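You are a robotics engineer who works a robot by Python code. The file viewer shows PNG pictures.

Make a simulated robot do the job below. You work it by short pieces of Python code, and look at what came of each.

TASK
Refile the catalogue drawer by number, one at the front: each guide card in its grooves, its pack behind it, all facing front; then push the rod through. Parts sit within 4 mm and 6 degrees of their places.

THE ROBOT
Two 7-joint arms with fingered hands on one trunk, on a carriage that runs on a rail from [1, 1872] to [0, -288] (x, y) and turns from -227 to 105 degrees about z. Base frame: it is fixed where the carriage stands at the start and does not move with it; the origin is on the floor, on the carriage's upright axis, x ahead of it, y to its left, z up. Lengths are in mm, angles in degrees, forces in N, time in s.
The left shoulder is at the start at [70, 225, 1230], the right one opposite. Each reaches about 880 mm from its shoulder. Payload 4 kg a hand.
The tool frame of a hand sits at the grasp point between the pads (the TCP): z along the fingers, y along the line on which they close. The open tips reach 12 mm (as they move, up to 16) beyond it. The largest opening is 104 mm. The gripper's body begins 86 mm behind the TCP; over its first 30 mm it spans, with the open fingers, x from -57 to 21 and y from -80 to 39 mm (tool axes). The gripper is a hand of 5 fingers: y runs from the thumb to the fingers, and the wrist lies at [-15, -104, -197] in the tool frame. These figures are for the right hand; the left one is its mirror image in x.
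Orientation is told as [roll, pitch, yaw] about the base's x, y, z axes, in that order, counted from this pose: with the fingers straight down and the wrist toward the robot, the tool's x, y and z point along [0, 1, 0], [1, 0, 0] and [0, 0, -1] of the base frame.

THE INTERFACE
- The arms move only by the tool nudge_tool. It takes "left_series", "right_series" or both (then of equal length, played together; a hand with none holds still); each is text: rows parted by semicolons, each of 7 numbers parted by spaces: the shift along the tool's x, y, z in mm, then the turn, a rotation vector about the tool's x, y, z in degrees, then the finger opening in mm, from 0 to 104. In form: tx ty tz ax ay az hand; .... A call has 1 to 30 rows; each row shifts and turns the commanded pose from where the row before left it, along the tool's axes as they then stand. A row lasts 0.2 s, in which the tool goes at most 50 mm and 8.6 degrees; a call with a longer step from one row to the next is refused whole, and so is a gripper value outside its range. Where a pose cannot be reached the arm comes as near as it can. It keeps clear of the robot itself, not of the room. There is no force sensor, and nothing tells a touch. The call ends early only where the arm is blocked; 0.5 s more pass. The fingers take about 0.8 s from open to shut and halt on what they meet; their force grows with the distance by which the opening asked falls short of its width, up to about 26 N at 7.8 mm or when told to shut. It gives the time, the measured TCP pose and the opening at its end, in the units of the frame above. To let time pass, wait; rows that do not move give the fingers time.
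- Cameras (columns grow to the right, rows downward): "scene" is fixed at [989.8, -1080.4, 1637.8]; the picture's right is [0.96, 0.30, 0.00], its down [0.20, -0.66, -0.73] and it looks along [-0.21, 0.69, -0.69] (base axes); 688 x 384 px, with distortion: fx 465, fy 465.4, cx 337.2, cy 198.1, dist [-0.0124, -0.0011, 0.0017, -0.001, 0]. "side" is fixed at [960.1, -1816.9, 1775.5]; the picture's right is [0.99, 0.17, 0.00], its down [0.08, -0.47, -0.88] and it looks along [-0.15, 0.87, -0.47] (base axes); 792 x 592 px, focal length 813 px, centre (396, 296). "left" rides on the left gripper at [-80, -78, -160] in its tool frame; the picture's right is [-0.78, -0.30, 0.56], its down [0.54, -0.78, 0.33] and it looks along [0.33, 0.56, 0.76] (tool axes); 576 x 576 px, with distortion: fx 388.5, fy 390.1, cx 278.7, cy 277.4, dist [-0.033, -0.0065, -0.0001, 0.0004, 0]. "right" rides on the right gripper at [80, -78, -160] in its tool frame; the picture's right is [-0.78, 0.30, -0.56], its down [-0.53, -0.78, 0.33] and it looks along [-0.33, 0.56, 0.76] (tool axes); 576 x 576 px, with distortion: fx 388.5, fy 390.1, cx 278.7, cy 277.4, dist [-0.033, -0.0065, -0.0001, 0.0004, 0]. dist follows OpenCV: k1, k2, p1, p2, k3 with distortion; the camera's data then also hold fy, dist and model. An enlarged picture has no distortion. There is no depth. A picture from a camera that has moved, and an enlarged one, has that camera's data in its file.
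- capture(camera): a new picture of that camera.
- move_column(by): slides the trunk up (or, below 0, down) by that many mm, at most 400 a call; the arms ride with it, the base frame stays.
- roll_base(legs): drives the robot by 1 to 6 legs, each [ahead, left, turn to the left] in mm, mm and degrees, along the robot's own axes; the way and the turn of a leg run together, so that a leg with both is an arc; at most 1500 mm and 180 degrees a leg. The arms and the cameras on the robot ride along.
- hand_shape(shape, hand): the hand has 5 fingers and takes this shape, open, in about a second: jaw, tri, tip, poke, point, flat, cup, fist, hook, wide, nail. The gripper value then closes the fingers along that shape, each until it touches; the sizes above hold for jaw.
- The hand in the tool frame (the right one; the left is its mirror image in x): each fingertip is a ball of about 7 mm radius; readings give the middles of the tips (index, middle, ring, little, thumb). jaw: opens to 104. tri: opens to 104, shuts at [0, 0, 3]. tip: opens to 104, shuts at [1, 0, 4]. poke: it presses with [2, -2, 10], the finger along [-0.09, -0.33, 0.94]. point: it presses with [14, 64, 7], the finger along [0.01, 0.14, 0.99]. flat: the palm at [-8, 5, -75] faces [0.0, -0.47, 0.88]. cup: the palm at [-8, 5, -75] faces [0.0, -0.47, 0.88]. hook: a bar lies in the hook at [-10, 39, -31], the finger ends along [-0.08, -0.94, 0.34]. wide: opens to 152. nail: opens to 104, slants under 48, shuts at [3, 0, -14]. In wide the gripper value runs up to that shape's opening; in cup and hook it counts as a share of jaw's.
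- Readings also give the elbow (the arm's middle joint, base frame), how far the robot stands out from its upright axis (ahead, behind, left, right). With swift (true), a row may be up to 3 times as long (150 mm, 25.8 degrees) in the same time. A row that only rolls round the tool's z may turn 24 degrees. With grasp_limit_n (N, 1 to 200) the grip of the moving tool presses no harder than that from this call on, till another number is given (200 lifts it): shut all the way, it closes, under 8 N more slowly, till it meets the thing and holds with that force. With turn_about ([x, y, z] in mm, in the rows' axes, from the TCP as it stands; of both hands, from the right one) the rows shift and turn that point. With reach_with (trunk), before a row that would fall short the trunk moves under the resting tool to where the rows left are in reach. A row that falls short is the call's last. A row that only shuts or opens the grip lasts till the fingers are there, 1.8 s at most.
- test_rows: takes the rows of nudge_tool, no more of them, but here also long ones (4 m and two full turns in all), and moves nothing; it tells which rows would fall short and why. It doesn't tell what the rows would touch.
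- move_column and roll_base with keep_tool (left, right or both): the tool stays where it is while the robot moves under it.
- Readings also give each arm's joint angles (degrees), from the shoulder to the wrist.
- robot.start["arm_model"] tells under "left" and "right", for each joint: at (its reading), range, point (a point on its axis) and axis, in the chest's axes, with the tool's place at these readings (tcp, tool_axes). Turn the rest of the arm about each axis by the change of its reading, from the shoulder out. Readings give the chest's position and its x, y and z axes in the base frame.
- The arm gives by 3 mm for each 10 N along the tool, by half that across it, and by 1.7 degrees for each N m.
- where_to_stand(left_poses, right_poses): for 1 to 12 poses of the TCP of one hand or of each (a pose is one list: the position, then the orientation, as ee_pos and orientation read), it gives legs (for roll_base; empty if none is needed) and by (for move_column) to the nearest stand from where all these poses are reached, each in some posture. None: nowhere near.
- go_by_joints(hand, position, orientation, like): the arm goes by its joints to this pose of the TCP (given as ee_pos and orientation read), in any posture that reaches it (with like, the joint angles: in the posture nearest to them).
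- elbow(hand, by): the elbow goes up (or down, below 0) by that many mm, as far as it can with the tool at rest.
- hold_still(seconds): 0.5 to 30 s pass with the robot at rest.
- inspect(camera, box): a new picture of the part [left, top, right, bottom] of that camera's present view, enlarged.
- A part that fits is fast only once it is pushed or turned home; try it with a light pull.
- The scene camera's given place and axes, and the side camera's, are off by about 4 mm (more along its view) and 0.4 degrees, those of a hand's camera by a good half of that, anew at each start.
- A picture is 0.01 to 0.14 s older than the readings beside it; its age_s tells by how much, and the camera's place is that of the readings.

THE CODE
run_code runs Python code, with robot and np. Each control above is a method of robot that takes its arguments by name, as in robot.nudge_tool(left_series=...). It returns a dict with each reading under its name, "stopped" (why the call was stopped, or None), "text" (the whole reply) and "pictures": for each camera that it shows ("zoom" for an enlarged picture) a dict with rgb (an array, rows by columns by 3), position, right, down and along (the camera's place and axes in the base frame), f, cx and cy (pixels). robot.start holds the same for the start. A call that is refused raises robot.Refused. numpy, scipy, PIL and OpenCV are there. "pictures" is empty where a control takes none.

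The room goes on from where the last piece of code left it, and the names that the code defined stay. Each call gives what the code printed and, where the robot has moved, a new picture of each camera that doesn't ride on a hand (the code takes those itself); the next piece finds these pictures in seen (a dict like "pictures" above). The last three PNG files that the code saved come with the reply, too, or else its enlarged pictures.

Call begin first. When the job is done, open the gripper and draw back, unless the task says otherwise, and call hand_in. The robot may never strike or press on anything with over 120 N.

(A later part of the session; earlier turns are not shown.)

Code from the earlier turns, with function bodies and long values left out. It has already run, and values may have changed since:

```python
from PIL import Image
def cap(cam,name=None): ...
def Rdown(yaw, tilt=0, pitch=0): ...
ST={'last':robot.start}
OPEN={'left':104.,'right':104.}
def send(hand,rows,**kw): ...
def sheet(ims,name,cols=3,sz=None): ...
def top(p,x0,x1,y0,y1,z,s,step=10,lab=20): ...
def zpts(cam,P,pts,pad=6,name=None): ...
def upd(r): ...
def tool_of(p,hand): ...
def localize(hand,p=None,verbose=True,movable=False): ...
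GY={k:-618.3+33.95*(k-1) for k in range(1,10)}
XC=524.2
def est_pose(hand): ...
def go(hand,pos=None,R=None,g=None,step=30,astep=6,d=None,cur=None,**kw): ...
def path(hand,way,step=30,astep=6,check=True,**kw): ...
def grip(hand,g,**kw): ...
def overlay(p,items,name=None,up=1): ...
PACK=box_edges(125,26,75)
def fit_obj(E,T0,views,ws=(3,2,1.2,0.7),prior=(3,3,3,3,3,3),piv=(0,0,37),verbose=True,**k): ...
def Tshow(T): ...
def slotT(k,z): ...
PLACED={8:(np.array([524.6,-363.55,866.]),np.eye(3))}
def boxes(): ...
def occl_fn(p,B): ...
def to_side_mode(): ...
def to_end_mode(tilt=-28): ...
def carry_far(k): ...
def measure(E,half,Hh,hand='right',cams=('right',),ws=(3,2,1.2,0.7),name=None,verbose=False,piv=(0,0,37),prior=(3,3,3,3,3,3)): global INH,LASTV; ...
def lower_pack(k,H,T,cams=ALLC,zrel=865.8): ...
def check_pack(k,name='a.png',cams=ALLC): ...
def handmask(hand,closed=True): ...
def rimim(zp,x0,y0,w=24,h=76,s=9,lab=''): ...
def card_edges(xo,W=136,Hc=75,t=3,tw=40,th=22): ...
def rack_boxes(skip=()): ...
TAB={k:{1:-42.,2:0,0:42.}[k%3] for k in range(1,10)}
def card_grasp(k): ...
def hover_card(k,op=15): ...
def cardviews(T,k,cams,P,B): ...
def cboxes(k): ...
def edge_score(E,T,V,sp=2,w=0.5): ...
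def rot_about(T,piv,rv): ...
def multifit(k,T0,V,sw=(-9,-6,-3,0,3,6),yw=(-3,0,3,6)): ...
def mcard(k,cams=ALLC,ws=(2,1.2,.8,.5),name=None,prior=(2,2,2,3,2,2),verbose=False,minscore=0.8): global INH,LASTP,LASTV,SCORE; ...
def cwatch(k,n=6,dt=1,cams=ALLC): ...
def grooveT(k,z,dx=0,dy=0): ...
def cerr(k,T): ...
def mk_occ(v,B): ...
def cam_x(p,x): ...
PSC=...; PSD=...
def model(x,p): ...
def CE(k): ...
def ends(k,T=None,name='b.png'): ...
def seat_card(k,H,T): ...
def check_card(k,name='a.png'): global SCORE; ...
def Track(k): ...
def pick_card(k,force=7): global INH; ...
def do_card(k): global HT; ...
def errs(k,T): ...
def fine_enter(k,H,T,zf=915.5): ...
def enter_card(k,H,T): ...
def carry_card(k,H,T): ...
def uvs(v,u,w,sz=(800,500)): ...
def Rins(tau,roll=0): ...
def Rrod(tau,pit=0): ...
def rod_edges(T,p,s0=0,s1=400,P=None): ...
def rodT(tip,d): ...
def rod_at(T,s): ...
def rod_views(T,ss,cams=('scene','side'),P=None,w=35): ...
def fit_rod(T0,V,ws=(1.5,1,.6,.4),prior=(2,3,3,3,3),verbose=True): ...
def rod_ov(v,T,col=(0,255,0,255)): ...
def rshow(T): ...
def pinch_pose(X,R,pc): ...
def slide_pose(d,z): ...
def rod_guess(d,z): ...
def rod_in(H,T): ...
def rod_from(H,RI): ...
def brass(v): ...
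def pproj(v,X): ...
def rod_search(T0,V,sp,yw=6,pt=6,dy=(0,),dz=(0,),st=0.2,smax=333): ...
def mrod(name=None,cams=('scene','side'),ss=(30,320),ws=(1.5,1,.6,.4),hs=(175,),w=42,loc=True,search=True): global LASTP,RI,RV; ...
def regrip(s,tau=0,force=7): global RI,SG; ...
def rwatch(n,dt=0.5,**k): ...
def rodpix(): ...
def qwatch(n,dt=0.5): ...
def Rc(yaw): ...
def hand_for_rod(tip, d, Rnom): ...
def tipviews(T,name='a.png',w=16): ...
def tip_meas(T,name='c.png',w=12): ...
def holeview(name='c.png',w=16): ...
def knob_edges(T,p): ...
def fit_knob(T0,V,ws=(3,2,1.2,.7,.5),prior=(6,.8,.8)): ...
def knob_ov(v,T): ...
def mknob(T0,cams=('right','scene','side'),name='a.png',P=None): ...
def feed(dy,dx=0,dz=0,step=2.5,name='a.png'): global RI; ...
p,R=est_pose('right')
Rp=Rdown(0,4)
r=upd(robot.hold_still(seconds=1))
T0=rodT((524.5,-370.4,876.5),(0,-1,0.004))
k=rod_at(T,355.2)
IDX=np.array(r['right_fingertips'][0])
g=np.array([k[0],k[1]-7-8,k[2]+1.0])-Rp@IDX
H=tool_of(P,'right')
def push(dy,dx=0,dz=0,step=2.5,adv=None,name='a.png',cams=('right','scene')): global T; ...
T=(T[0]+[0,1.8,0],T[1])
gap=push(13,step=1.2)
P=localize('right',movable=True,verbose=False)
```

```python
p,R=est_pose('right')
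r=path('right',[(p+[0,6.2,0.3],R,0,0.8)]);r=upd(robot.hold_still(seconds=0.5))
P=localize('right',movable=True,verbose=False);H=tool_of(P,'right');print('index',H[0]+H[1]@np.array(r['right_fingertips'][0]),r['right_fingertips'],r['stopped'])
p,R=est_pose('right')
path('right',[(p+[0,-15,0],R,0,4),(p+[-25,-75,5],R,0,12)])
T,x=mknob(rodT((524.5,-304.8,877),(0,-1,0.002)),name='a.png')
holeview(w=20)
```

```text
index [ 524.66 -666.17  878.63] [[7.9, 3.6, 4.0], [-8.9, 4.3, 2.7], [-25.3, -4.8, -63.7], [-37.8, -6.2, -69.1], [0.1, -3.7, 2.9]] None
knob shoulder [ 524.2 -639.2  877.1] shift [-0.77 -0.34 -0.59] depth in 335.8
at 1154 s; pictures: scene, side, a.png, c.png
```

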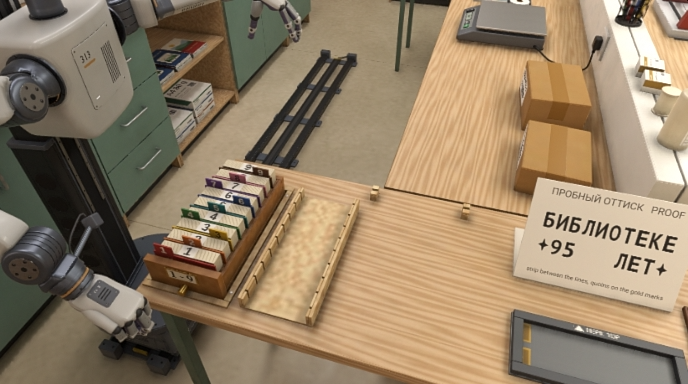

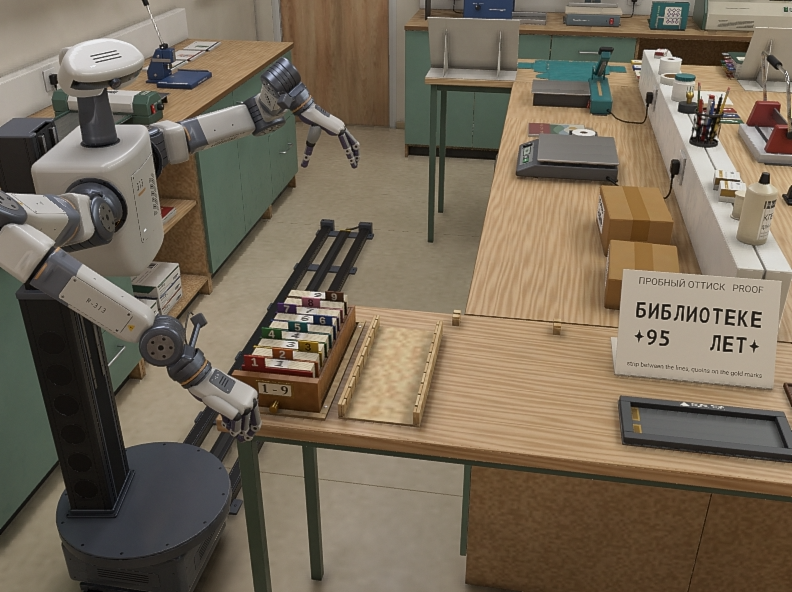

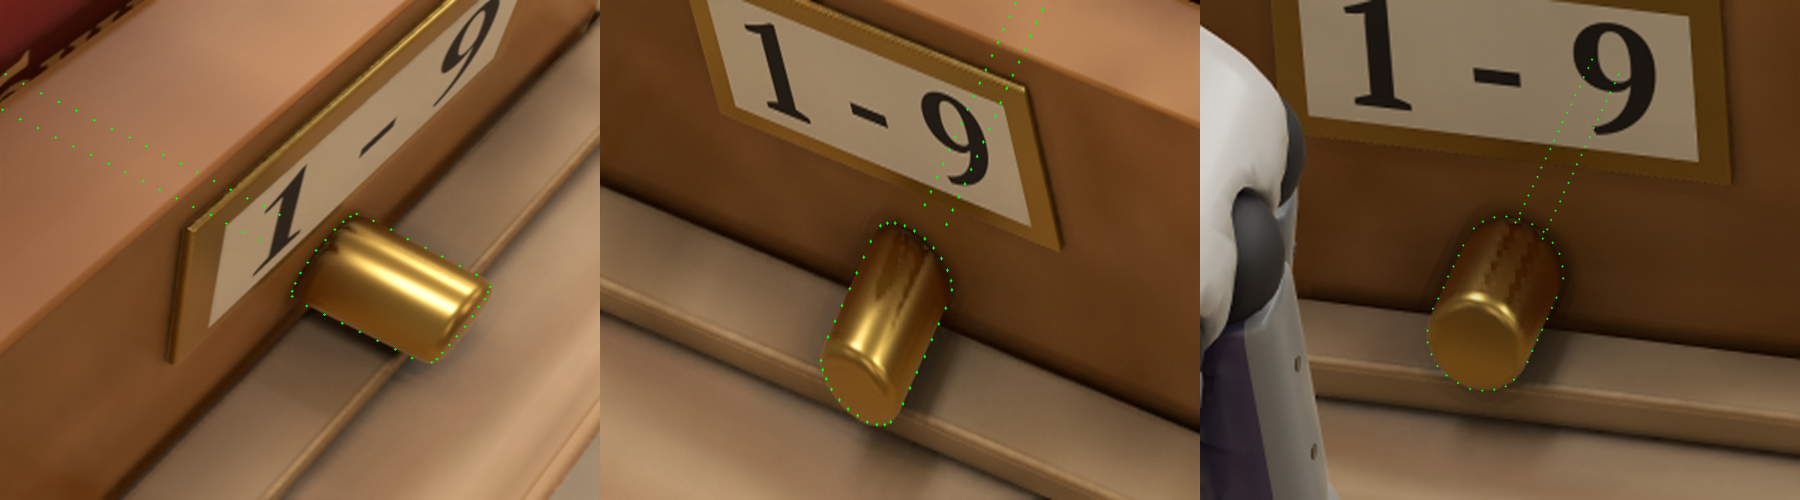

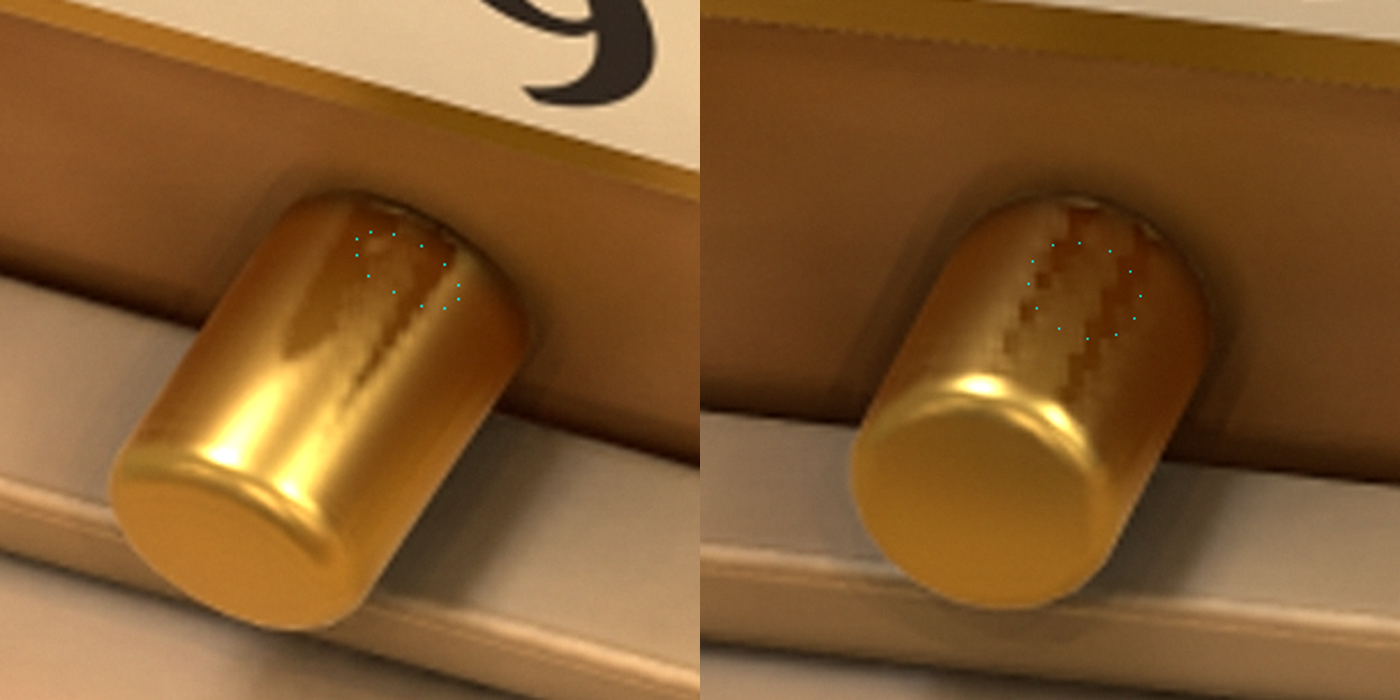

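```python
print({k:Tshow(v) for k,v in PLACED.items()} if isinstance(list(PLACED.values())[0],tuple) else PLACED)
p,R=est_pose('right')
path('right',[(p+[0,-20,60],R,40,15),((540,-760,1090),Rdown(20),40,25),((640,-600,1100),Rdown(60),40,25)])
r=ST['last'];print(r['right_joint angles'],r['right_elbow'])
P=localize('right',movable=True);Image.fromarray(P['rgb']).resize((1000,1000),Image.BICUBIC).save('b.png')
```

```text
{1: array([ 524.15, -600.99,  866.9 ,    0.  ,    0.  ,    0.38]), 2: array([ 524.56, -567.49,  866.71,    0.  ,    0.  ,   -0.26]), 3: array([ 525.05, -532.65,  866.64,    0.  ,    0.  ,    0.59]), 4: array([ 525.16, -499.33,  866.72,    0.  ,    0.  ,    0.38]), 5: array([ 525.36, -464.22,  866.51,    0.  ,    0.  ,   -0.58]), 6: array([ 524.88, -430.47,  866.81,    0.  ,    0.  ,   -0.39]), 7: array([ 524.34, -397.93,  866.85,    0.  ,    0.  ,    0.91]), 8: array([ 524.96, -363.43,  866.61,    0.  ,    0.  ,    0.22]), 9: array([ 523.95, -327.33,  866.61,    0.  ,    0.  ,   -0.46])}
[-37.1, 122.7, 32.6, 73.8, 145.8, -65.0, -54.0] [284.9, -752.2, 1295.4]
loc n 211 inl 171 d [ 0.47  0.83  0.01 -0.08  0.07 -0.03] sd [0.13 0.15 0.25 0.02 0.02 0.01]
at 1159 s; pictures: scene, side, b.png
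```

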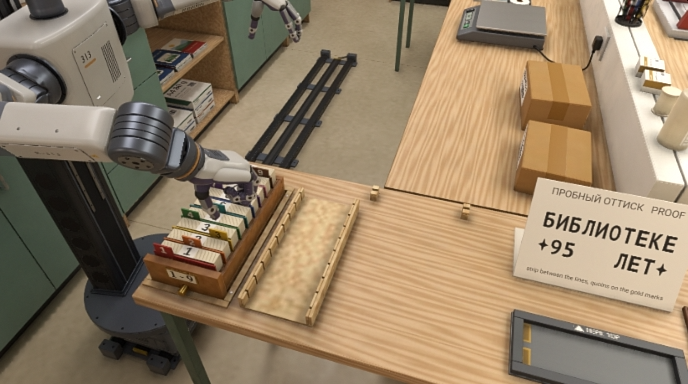

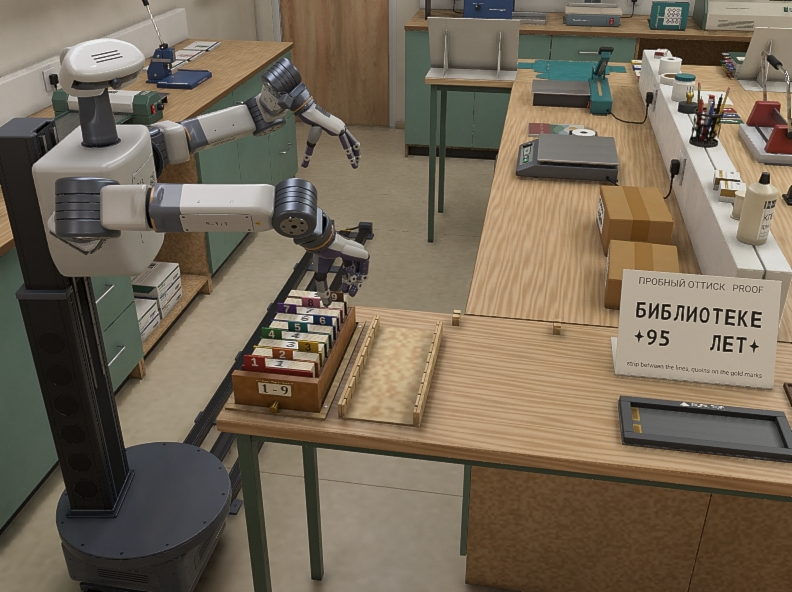

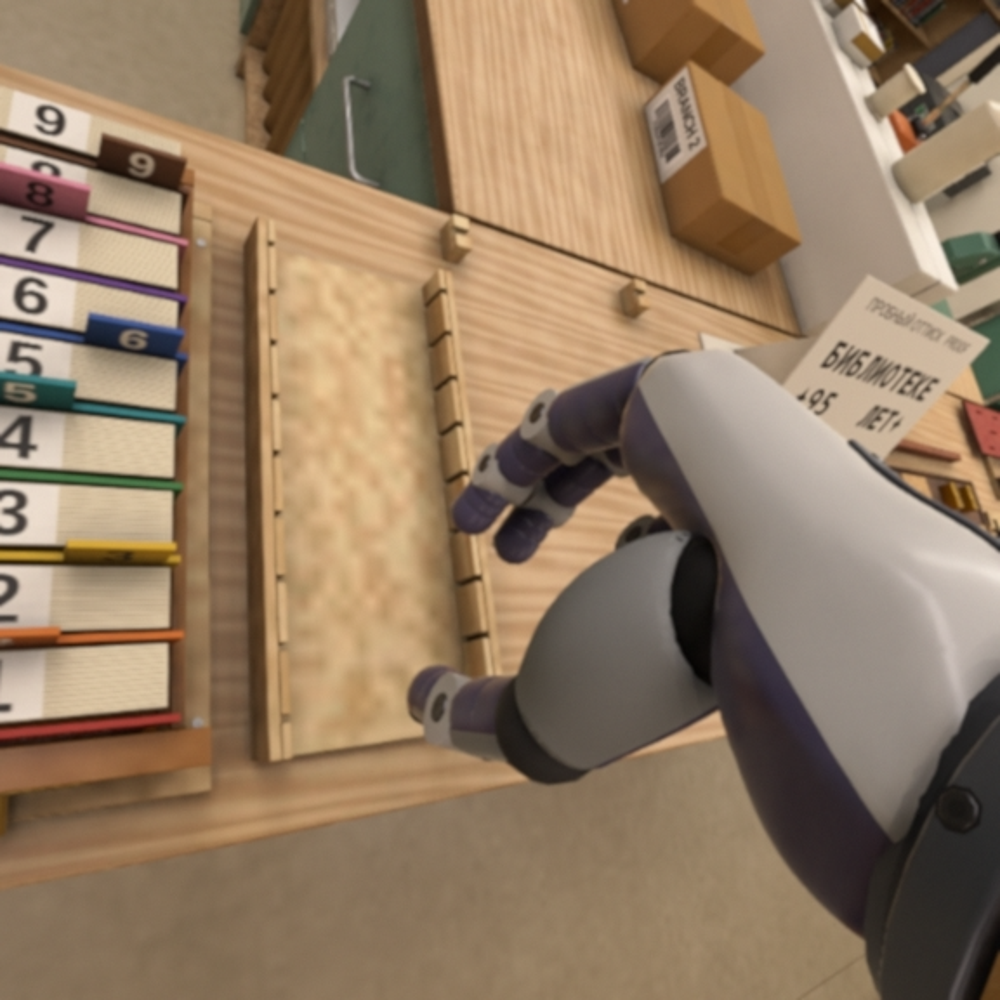

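```python
path('right',[((535,-545,1110),Rdown(45),40,25)])
P=localize('right',movable=True)
VH=[zpts('right',P,[(x,y,z) for x in(450,600) for y in(y0,y1) for z in(935,965)],pad=3) for y0,y1 in((-630,-510),(-530,-400),(-420,-300))]
top(zpts('right',P,[(x,y,941) for x in(430,620) for y in(-670,-295)],pad=3),430,620,-670,-295,941.7,3,step=50,lab=50).save('b.png')
path('right',[((480,-780,1130),Rdown(15),70,25)])
r=ST['last'];print(r['right_joint angles'],r['right_elbow'])
VF=[zpts(c,PP,[(x,y,z) for x in(450,600) for y in(y0,y1) for z in(905,965)],pad=1) for c,PP in(('scene',PSC),('side',PSD)) for y0,y1 in((-630,-510),(-530,-400),(-420,-300))]
CB={j:[((XC-68,GY[j]-1.4,866),(XC+68,GY[j]+1.4,941)),((XC+TAB[j]-20,GY[j]-1.4,941),(XC+TAB[j]+20,GY[j]+1.4,963))] for j in range(1,10)}
FIN={}
for k in range(1,10):
    g=(k-1)//3;V=[dict(VH[g]),dict(VF[g]),dict(VF[3+g])]
    B=cboxes(k)
    for v in V: v['occl']=occl_fn(v,B)
    Tc=fit_obj(CE(k),grooveT(k,866.6),V,ws=(2,1.2,.8,.5),piv=(0,0,75),prior=(2,2,2,.5,1,1),sp=2,verbose=False);SCORE=edge_score(CE(k),Tc,V);print('card',k,cerr(k,Tc))
    T0=PLACED.pop(k);B=boxes()+sum(CB.values(),[]);PLACED[k]=T0
    for v in V: v['occl']=occl_fn(v,B)
    Tp=fit_obj(PACK,T0,V,ws=(2.5,2,1.2,.7),prior=(3,3,2,1,1,3),piv=(0,0,75),verbose=False);print('   pack',k,'off',(Tp[0]-slotT(k,866.6)[0]).round(1),'top off',(Tp[0]+Tp[1]@[0,0,75]-slotT(k,941.6)[0]).round(1),'ang',Tshow(Tp)[3:]);FIN[k]=(Tc,Tp)
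sheet([overlay(v,[(PACK,FIN[k][1],(255,0,0,255)) for k in range(3*g+1,3*g+4)]) for g,v in enumerate(VH)],'a.png',3,(640,640))
Image.fromarray(zpts('side',PSD,[(x,y,z) for x in(440,610) for y in(-670,-300) for z in(860,965)],pad=3)['rgb']).save('c.png')
```

```text
loc n 275 inl 220 d [-0.34 -0.03 -0.27  0.02 -0.1  -0.03] sd [0.09 0.14 0.26 0.02 0.01 0.01]
[42.6, 120.5, -35.8, 99.0, 123.0, -60.9, -16.0] [63.4, -807.9, 1282.7]
card 1 dx -0.09 dyL 0.23 dyR -0.18 zL 866.8 zR 867.0 swing 0.01 score 0.99
   pack 1 off [-0.1  0.7  0.4] top off [-0.   0.1  0.4] ang [0.43 0.06 0.36]
card 2 dx 0.71 dyL 0.19 dyR 0.14 zL 866.9 zR 866.8 swing -0.14 score 0.97
   pack 2 off [0.4 0.5 0.3] top off [ 0.4 -0.2  0.3] ang [ 0.53  0.   -0.28]
card 3 dx -0.78 dyL 0.11 dyR -0.23 zL 866.8 zR 866.8 swing -0.02 score 1.00
   pack 3 off [0.8 1.3 0.3] top off [0.9 0.6 0.3] ang [0.57 0.05 0.74]
card 4 dx 0.09 dyL 0.51 dyR 0.27 zL 866.8 zR 867.0 swing 0.06 score 0.99
   pack 4 off [1.  1.1 0.1] top off [0.9 0.3 0.1] ang [ 0.61 -0.04  0.32]
card 5 dx 0.54 dyL 0.24 dyR 0.31 zL 867.0 zR 866.6 swing -0.02 score 0.96
   pack 5 off [1.1 2.2 0.1] top off [1.2 1.4 0.1] ang [ 0.6   0.07 -0.42]
card 6 dx 1.00 dyL 0.61 dyR 0.44 zL 866.7 zR 866.7 swing 0.01 score 0.99
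   pack 6 off [0.6 1.9 0.1] top off [0.7 1.2 0.1] ang [ 0.59  0.11 -0.23]
card 7 dx 0.13 dyL 0.10 dyR -0.32 zL 866.6 zR 866.6 swing -0.05 score 0.99
   pack 7 off [0.2 0.7 0.1] top off [ 0.1 -0.2  0.1] ang [ 0.75 -0.02  0.78]
card 8 dx -0.30 dyL 0.33 dyR 0.13 zL 866.6 zR 866.8 swing -0.00 score 0.97
   pack 8 off [ 0.7  2.  -0. ] top off [ 0.8  0.4 -0.1] ang [1.18 0.07 0.21]
card 9 dx 0.22 dyL 0.23 dyR 0.17 zL 865.9 zR 866.7 swing -0.10 score 0.98
   pack 9 off [-0.3  3.5 -0. ] top off [-0.3  2.8 -0. ] ang [ 0.55  0.07 -0.48]
at 1163 s; pictures: scene, side, b.png, a.png, c.png
```

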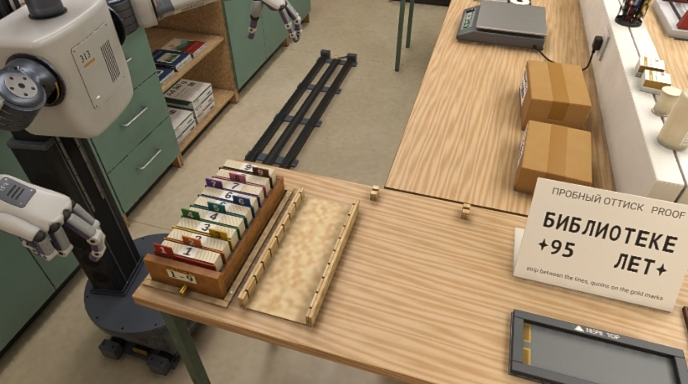

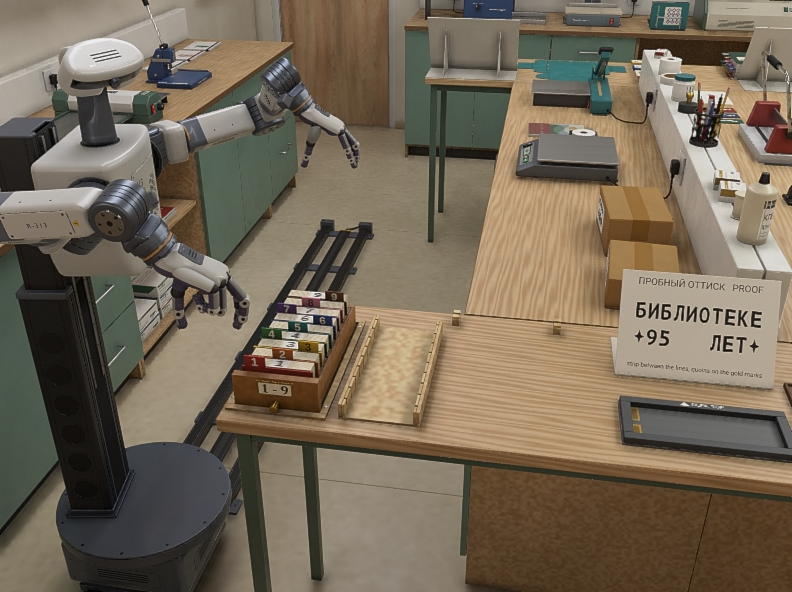

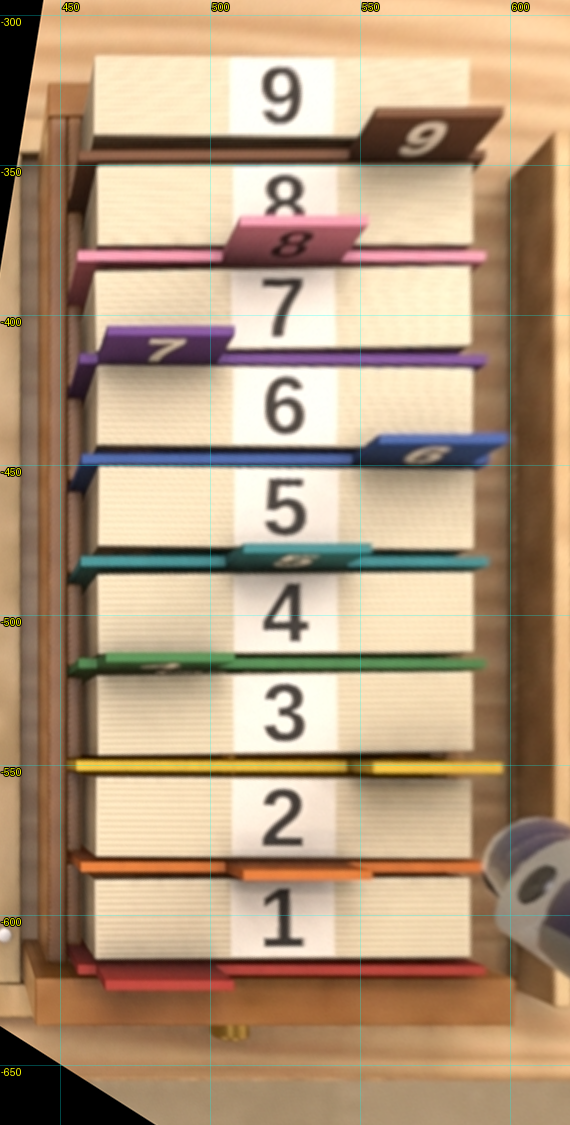

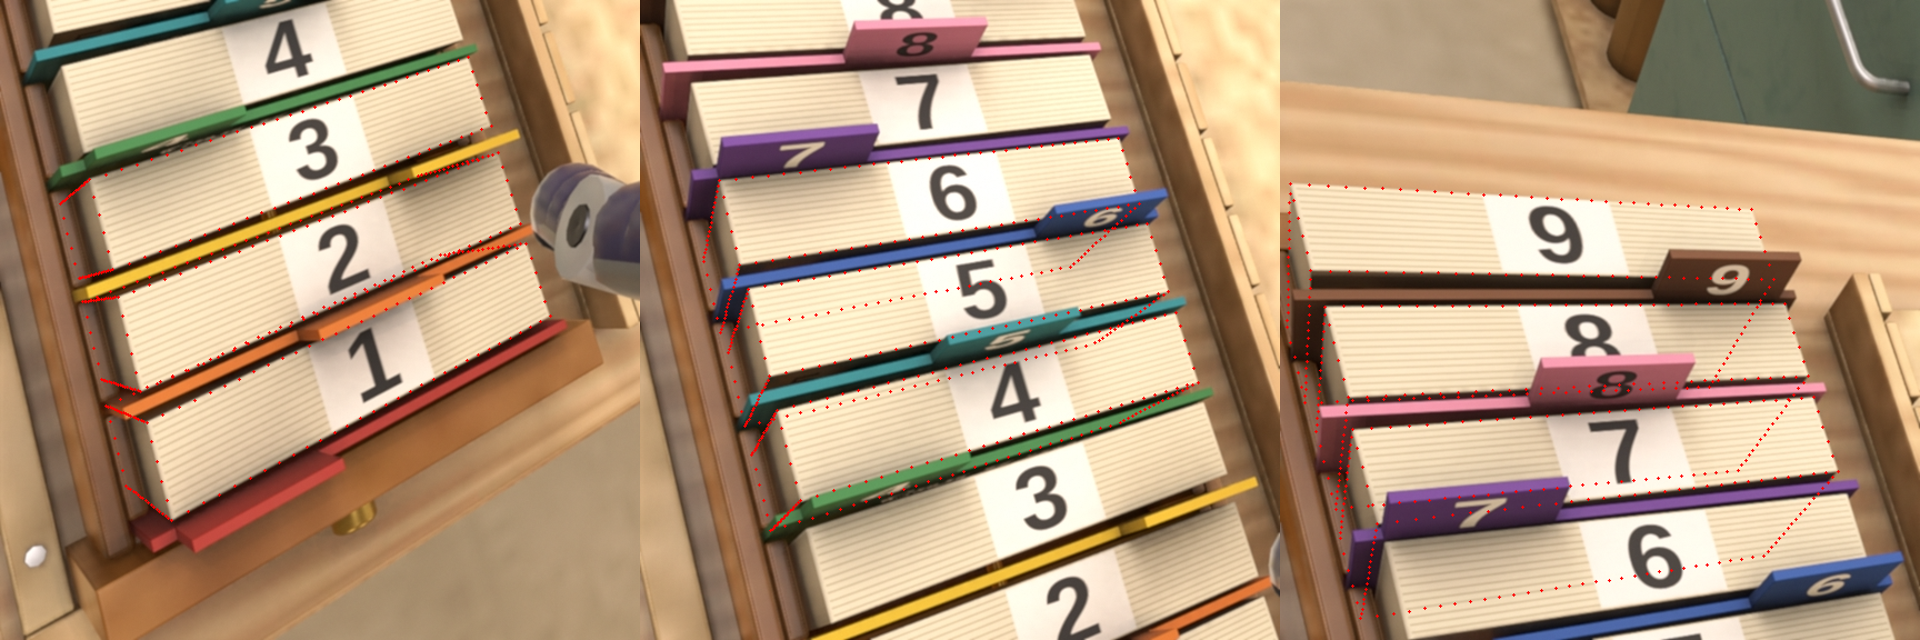

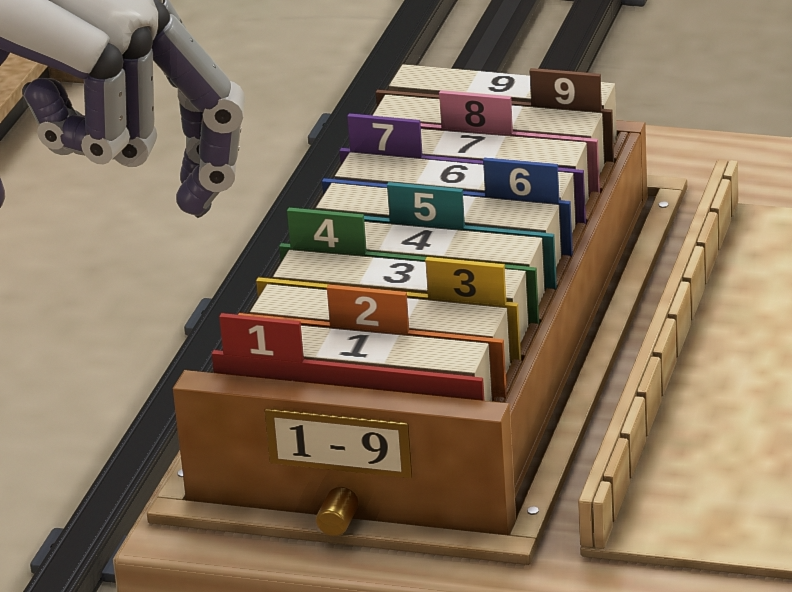

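```python
def mp9(name=None):
    V=[zpts(c,PP,[(x,y,z) for x in(455,597) for y in(-350,-305) for z in(910,960)],pad=1) for c,PP in(('scene',PSC),('side',PSD))]
    V+=[zpts(c,PP,[(x,y,z) for x in(575,597) for y in(-350,-305) for z in(905,945)],pad=1) for c,PP in(('scene',PSC),('side',PSD))]
    T0=PLACED.pop(9);B=boxes()+sum(CB.values(),[]);PLACED[9]=T0
    for v in V: v['occl']=occl_fn(v,B)
    Tp=fit_obj(PACK,T0,V,ws=(3,2,1.2,.7),prior=(1,3,.4,2.5,.3,1.5),piv=(0,0,75),verbose=False);PLACED[9]=Tp
    print('pack 9 bottom off',(Tp[0]-slotT(9,866.6)[0]).round(1),'top off',(Tp[0]+Tp[1]@[0,0,75]-slotT(9,941.6)[0]).round(1),'ang',Tshow(Tp)[3:])
    if name: sheet([overlay(v,[(PACK,Tp,(255,0,0,255))]) for v in V],name,2,(800,550))
    return Tp
Tp=mp9()
upd(robot.hand_shape(shape='tip',hand='left'));OPEN['left']=104
r=grip('left',0,grasp_limit_n=7);r=upd(robot.hold_still(seconds=1));print(r['left_fingertips'],r['left_joint angles'])
RL=Rdown(0,-25);print(RL)
print(slotT(9,866.6)[0])
path('left',[((520,-180,1040),Rdown(0,-15),0,25),((524,-270,965),RL,0,15)],astep=4)
r=ST['last'];print(r['left_ee_pos'],r['left_orientation'],r['left_joint angles'],r['left_elbow'])
Image.fromarray(cap('left')['rgb']).resize((864,864)).save('b.png')
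```

```text
pack 9 bottom off [-0.2  2.7  0.2] top off [-0.2  2.5  0.2] ang [ 0.16  0.02 -0.46]
[[-1.7, 1.9, 4.2], [9.1, -3.9, -48.4], [24.9, -6.5, -56.6], [36.5, -8.4, -64.3], [1.7, -7.8, 4.0]] [93.0, 43.5, -59.7, 114.0, 69.7, -104.1, 61.5]
[[ 0.    1.    0.  ]
 [ 0.91  0.   -0.42]
 [-0.42  0.   -0.91]]
[ 524.2 -330.   866.6]
[524.3, -269.4, 963.9] [-25.0, -0.3, -0.1] [68.7, 22.7, -68.4, 110.9, 46.5, -75.4, 79.3] [303.6, 111.7, 1040.4]
at 1172 s; pictures: scene, side, b.png
```

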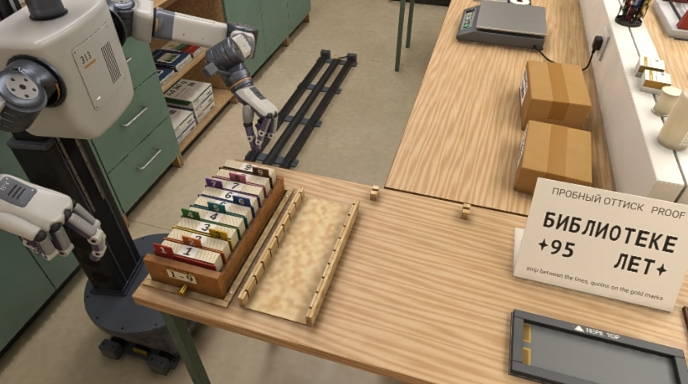

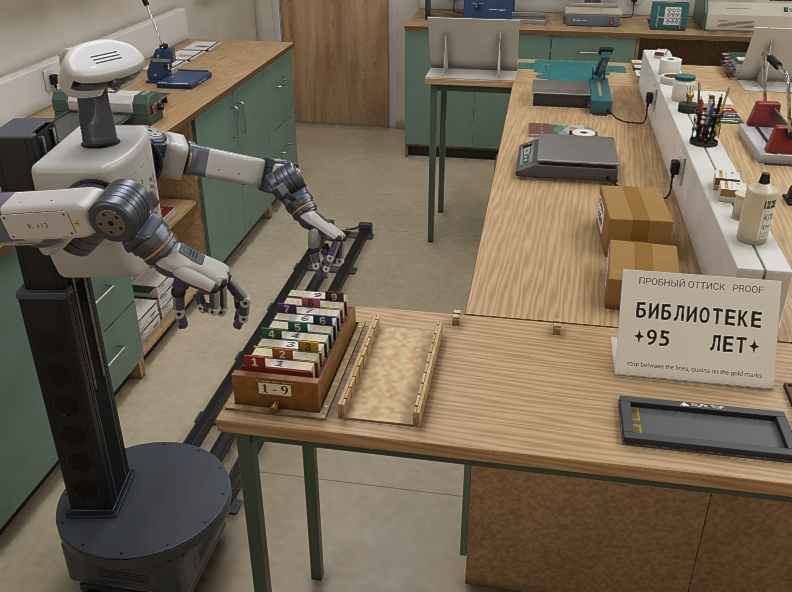

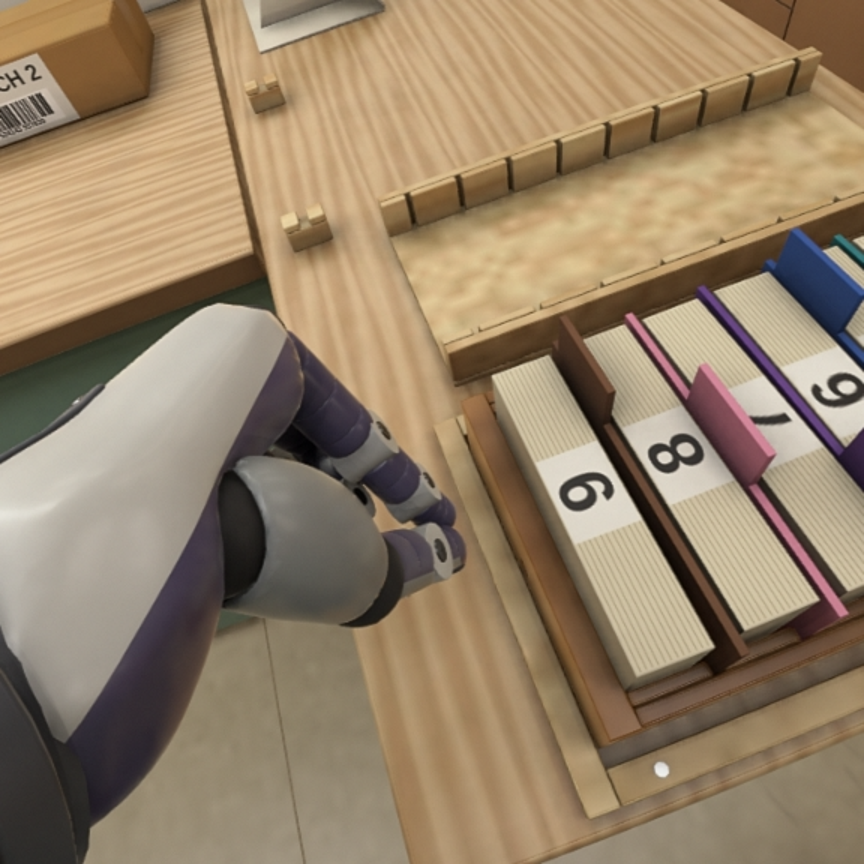

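```python
path('left',[((522.3,-285,935),RL,0,8),((522.3,-298,926),RL,0,4)])
r=ST['last'];print(r['left_ee_pos'],est_pose('left')[0],r['left_fingertips'][0],r['left_fingertips'][4])
def lview(name='b.png'):
    P=cap('left');v=zpts('left',P,[(x,y,z) for x in(500,550) for y in(-350,-285) for z in(910,942)],pad=3);Image.fromarray(v['rgb']).resize((800,800)).save(name)
lview()
Tp=mp9('a.png')
```

```text
[521.4, -298.2, 926.9] [ 521.53 -298.05  926.3 ] [-2.0, 1.8, 3.3] [1.2, -9.5, 3.7]
pack 9 bottom off [-0.1  2.8  0.1] top off [-0.2  2.6  0.1] ang [ 0.2  -0.04 -0.53]
at 1177 s; pictures: scene, side, b.png, a.png
```

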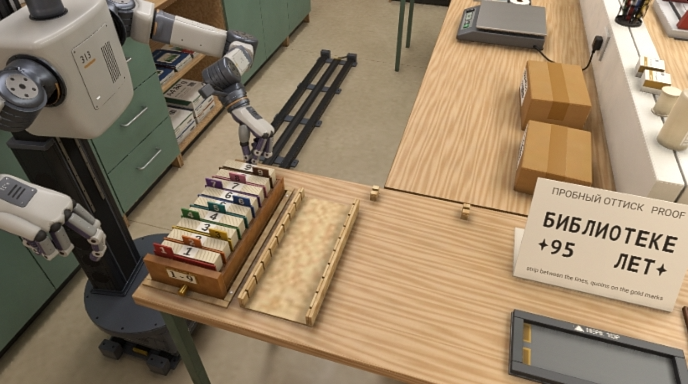

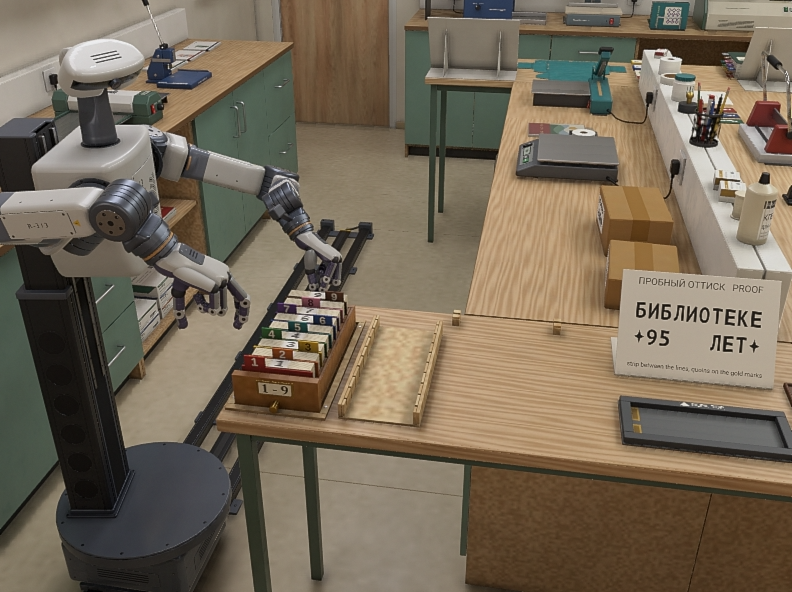

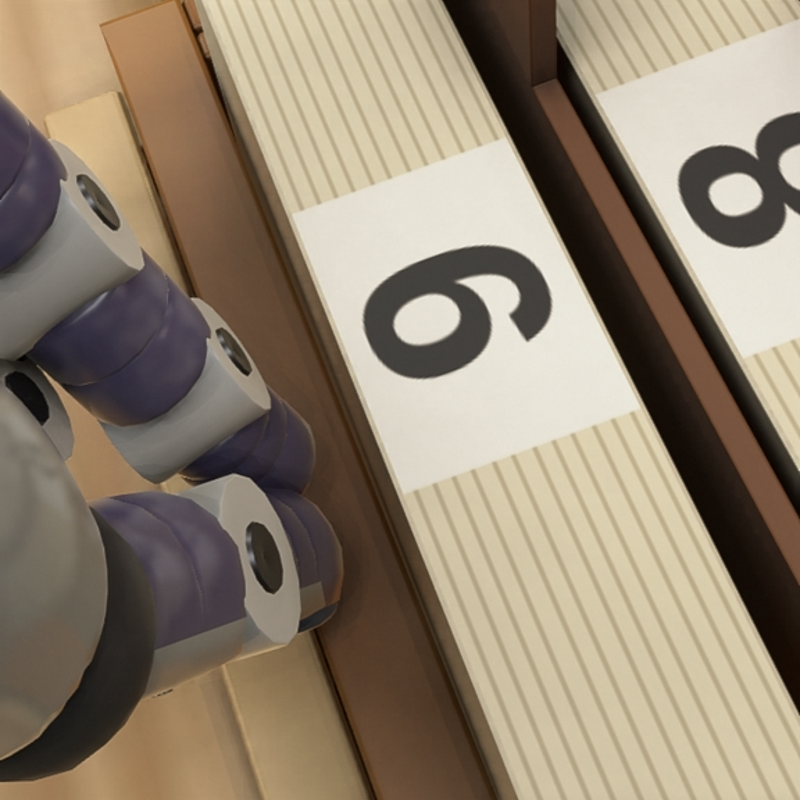

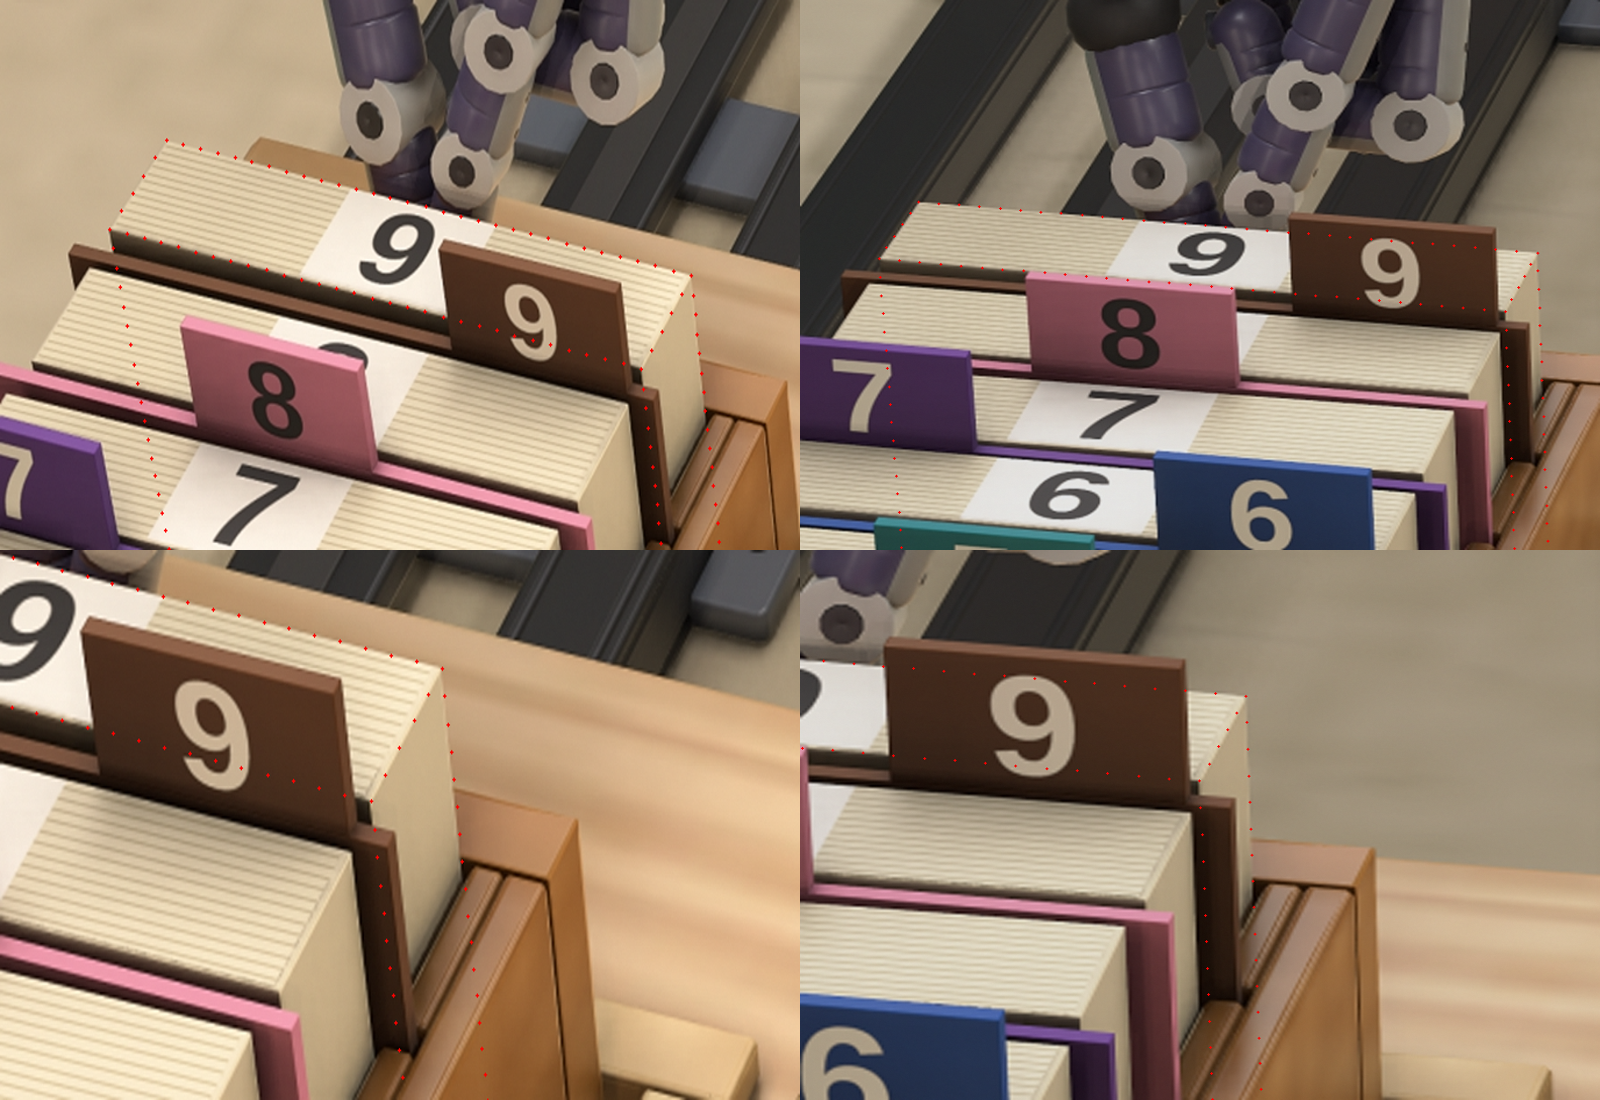

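```python
go('left',(522.3,-304.0,925.5),RL,step=1.5);print(est_pose('left')[0]);Tp=mp9()
y=-304.0
for i in range(5):
    off=(Tp[0]-slotT(9,866.6)[0])[1];to=(Tp[0]+Tp[1]@[0,0,75]-slotT(9,941.6)[0])[1]
    if off<0.4 or to<-1.8: break
    y-=1.3;go('left',(522.3,y,925.5),RL,step=0.7);print(est_pose('left')[0]);Tp=mp9('a.png')
lview()
```

```text
[ 523.31 -303.27  926.13]
pack 9 bottom off [-0.1  2.8  0.2] top off [-0.2  2.5  0.2] ang [ 0.2  -0.04 -0.55]
[ 521.9  -306.14  925.86]
pack 9 bottom off [-0.2  3.   0.3] top off [-0.2  1.2  0.3] ang [ 1.41 -0.03 -0.52]
[ 522.58 -306.33  924.18]
pack 9 bottom off [-0.2  3.   0.5] top off [-0.2  0.1  0.4] ang [ 2.21  0.   -0.48]
[ 521.93 -307.98  926.1 ]
pack 9 bottom off [-0.2  2.4  0.9] top off [-0.2 -2.2  0.7] ang [ 3.5  -0.03 -0.48]
at 1189 s; pictures: scene, side, a.png, b.png
```

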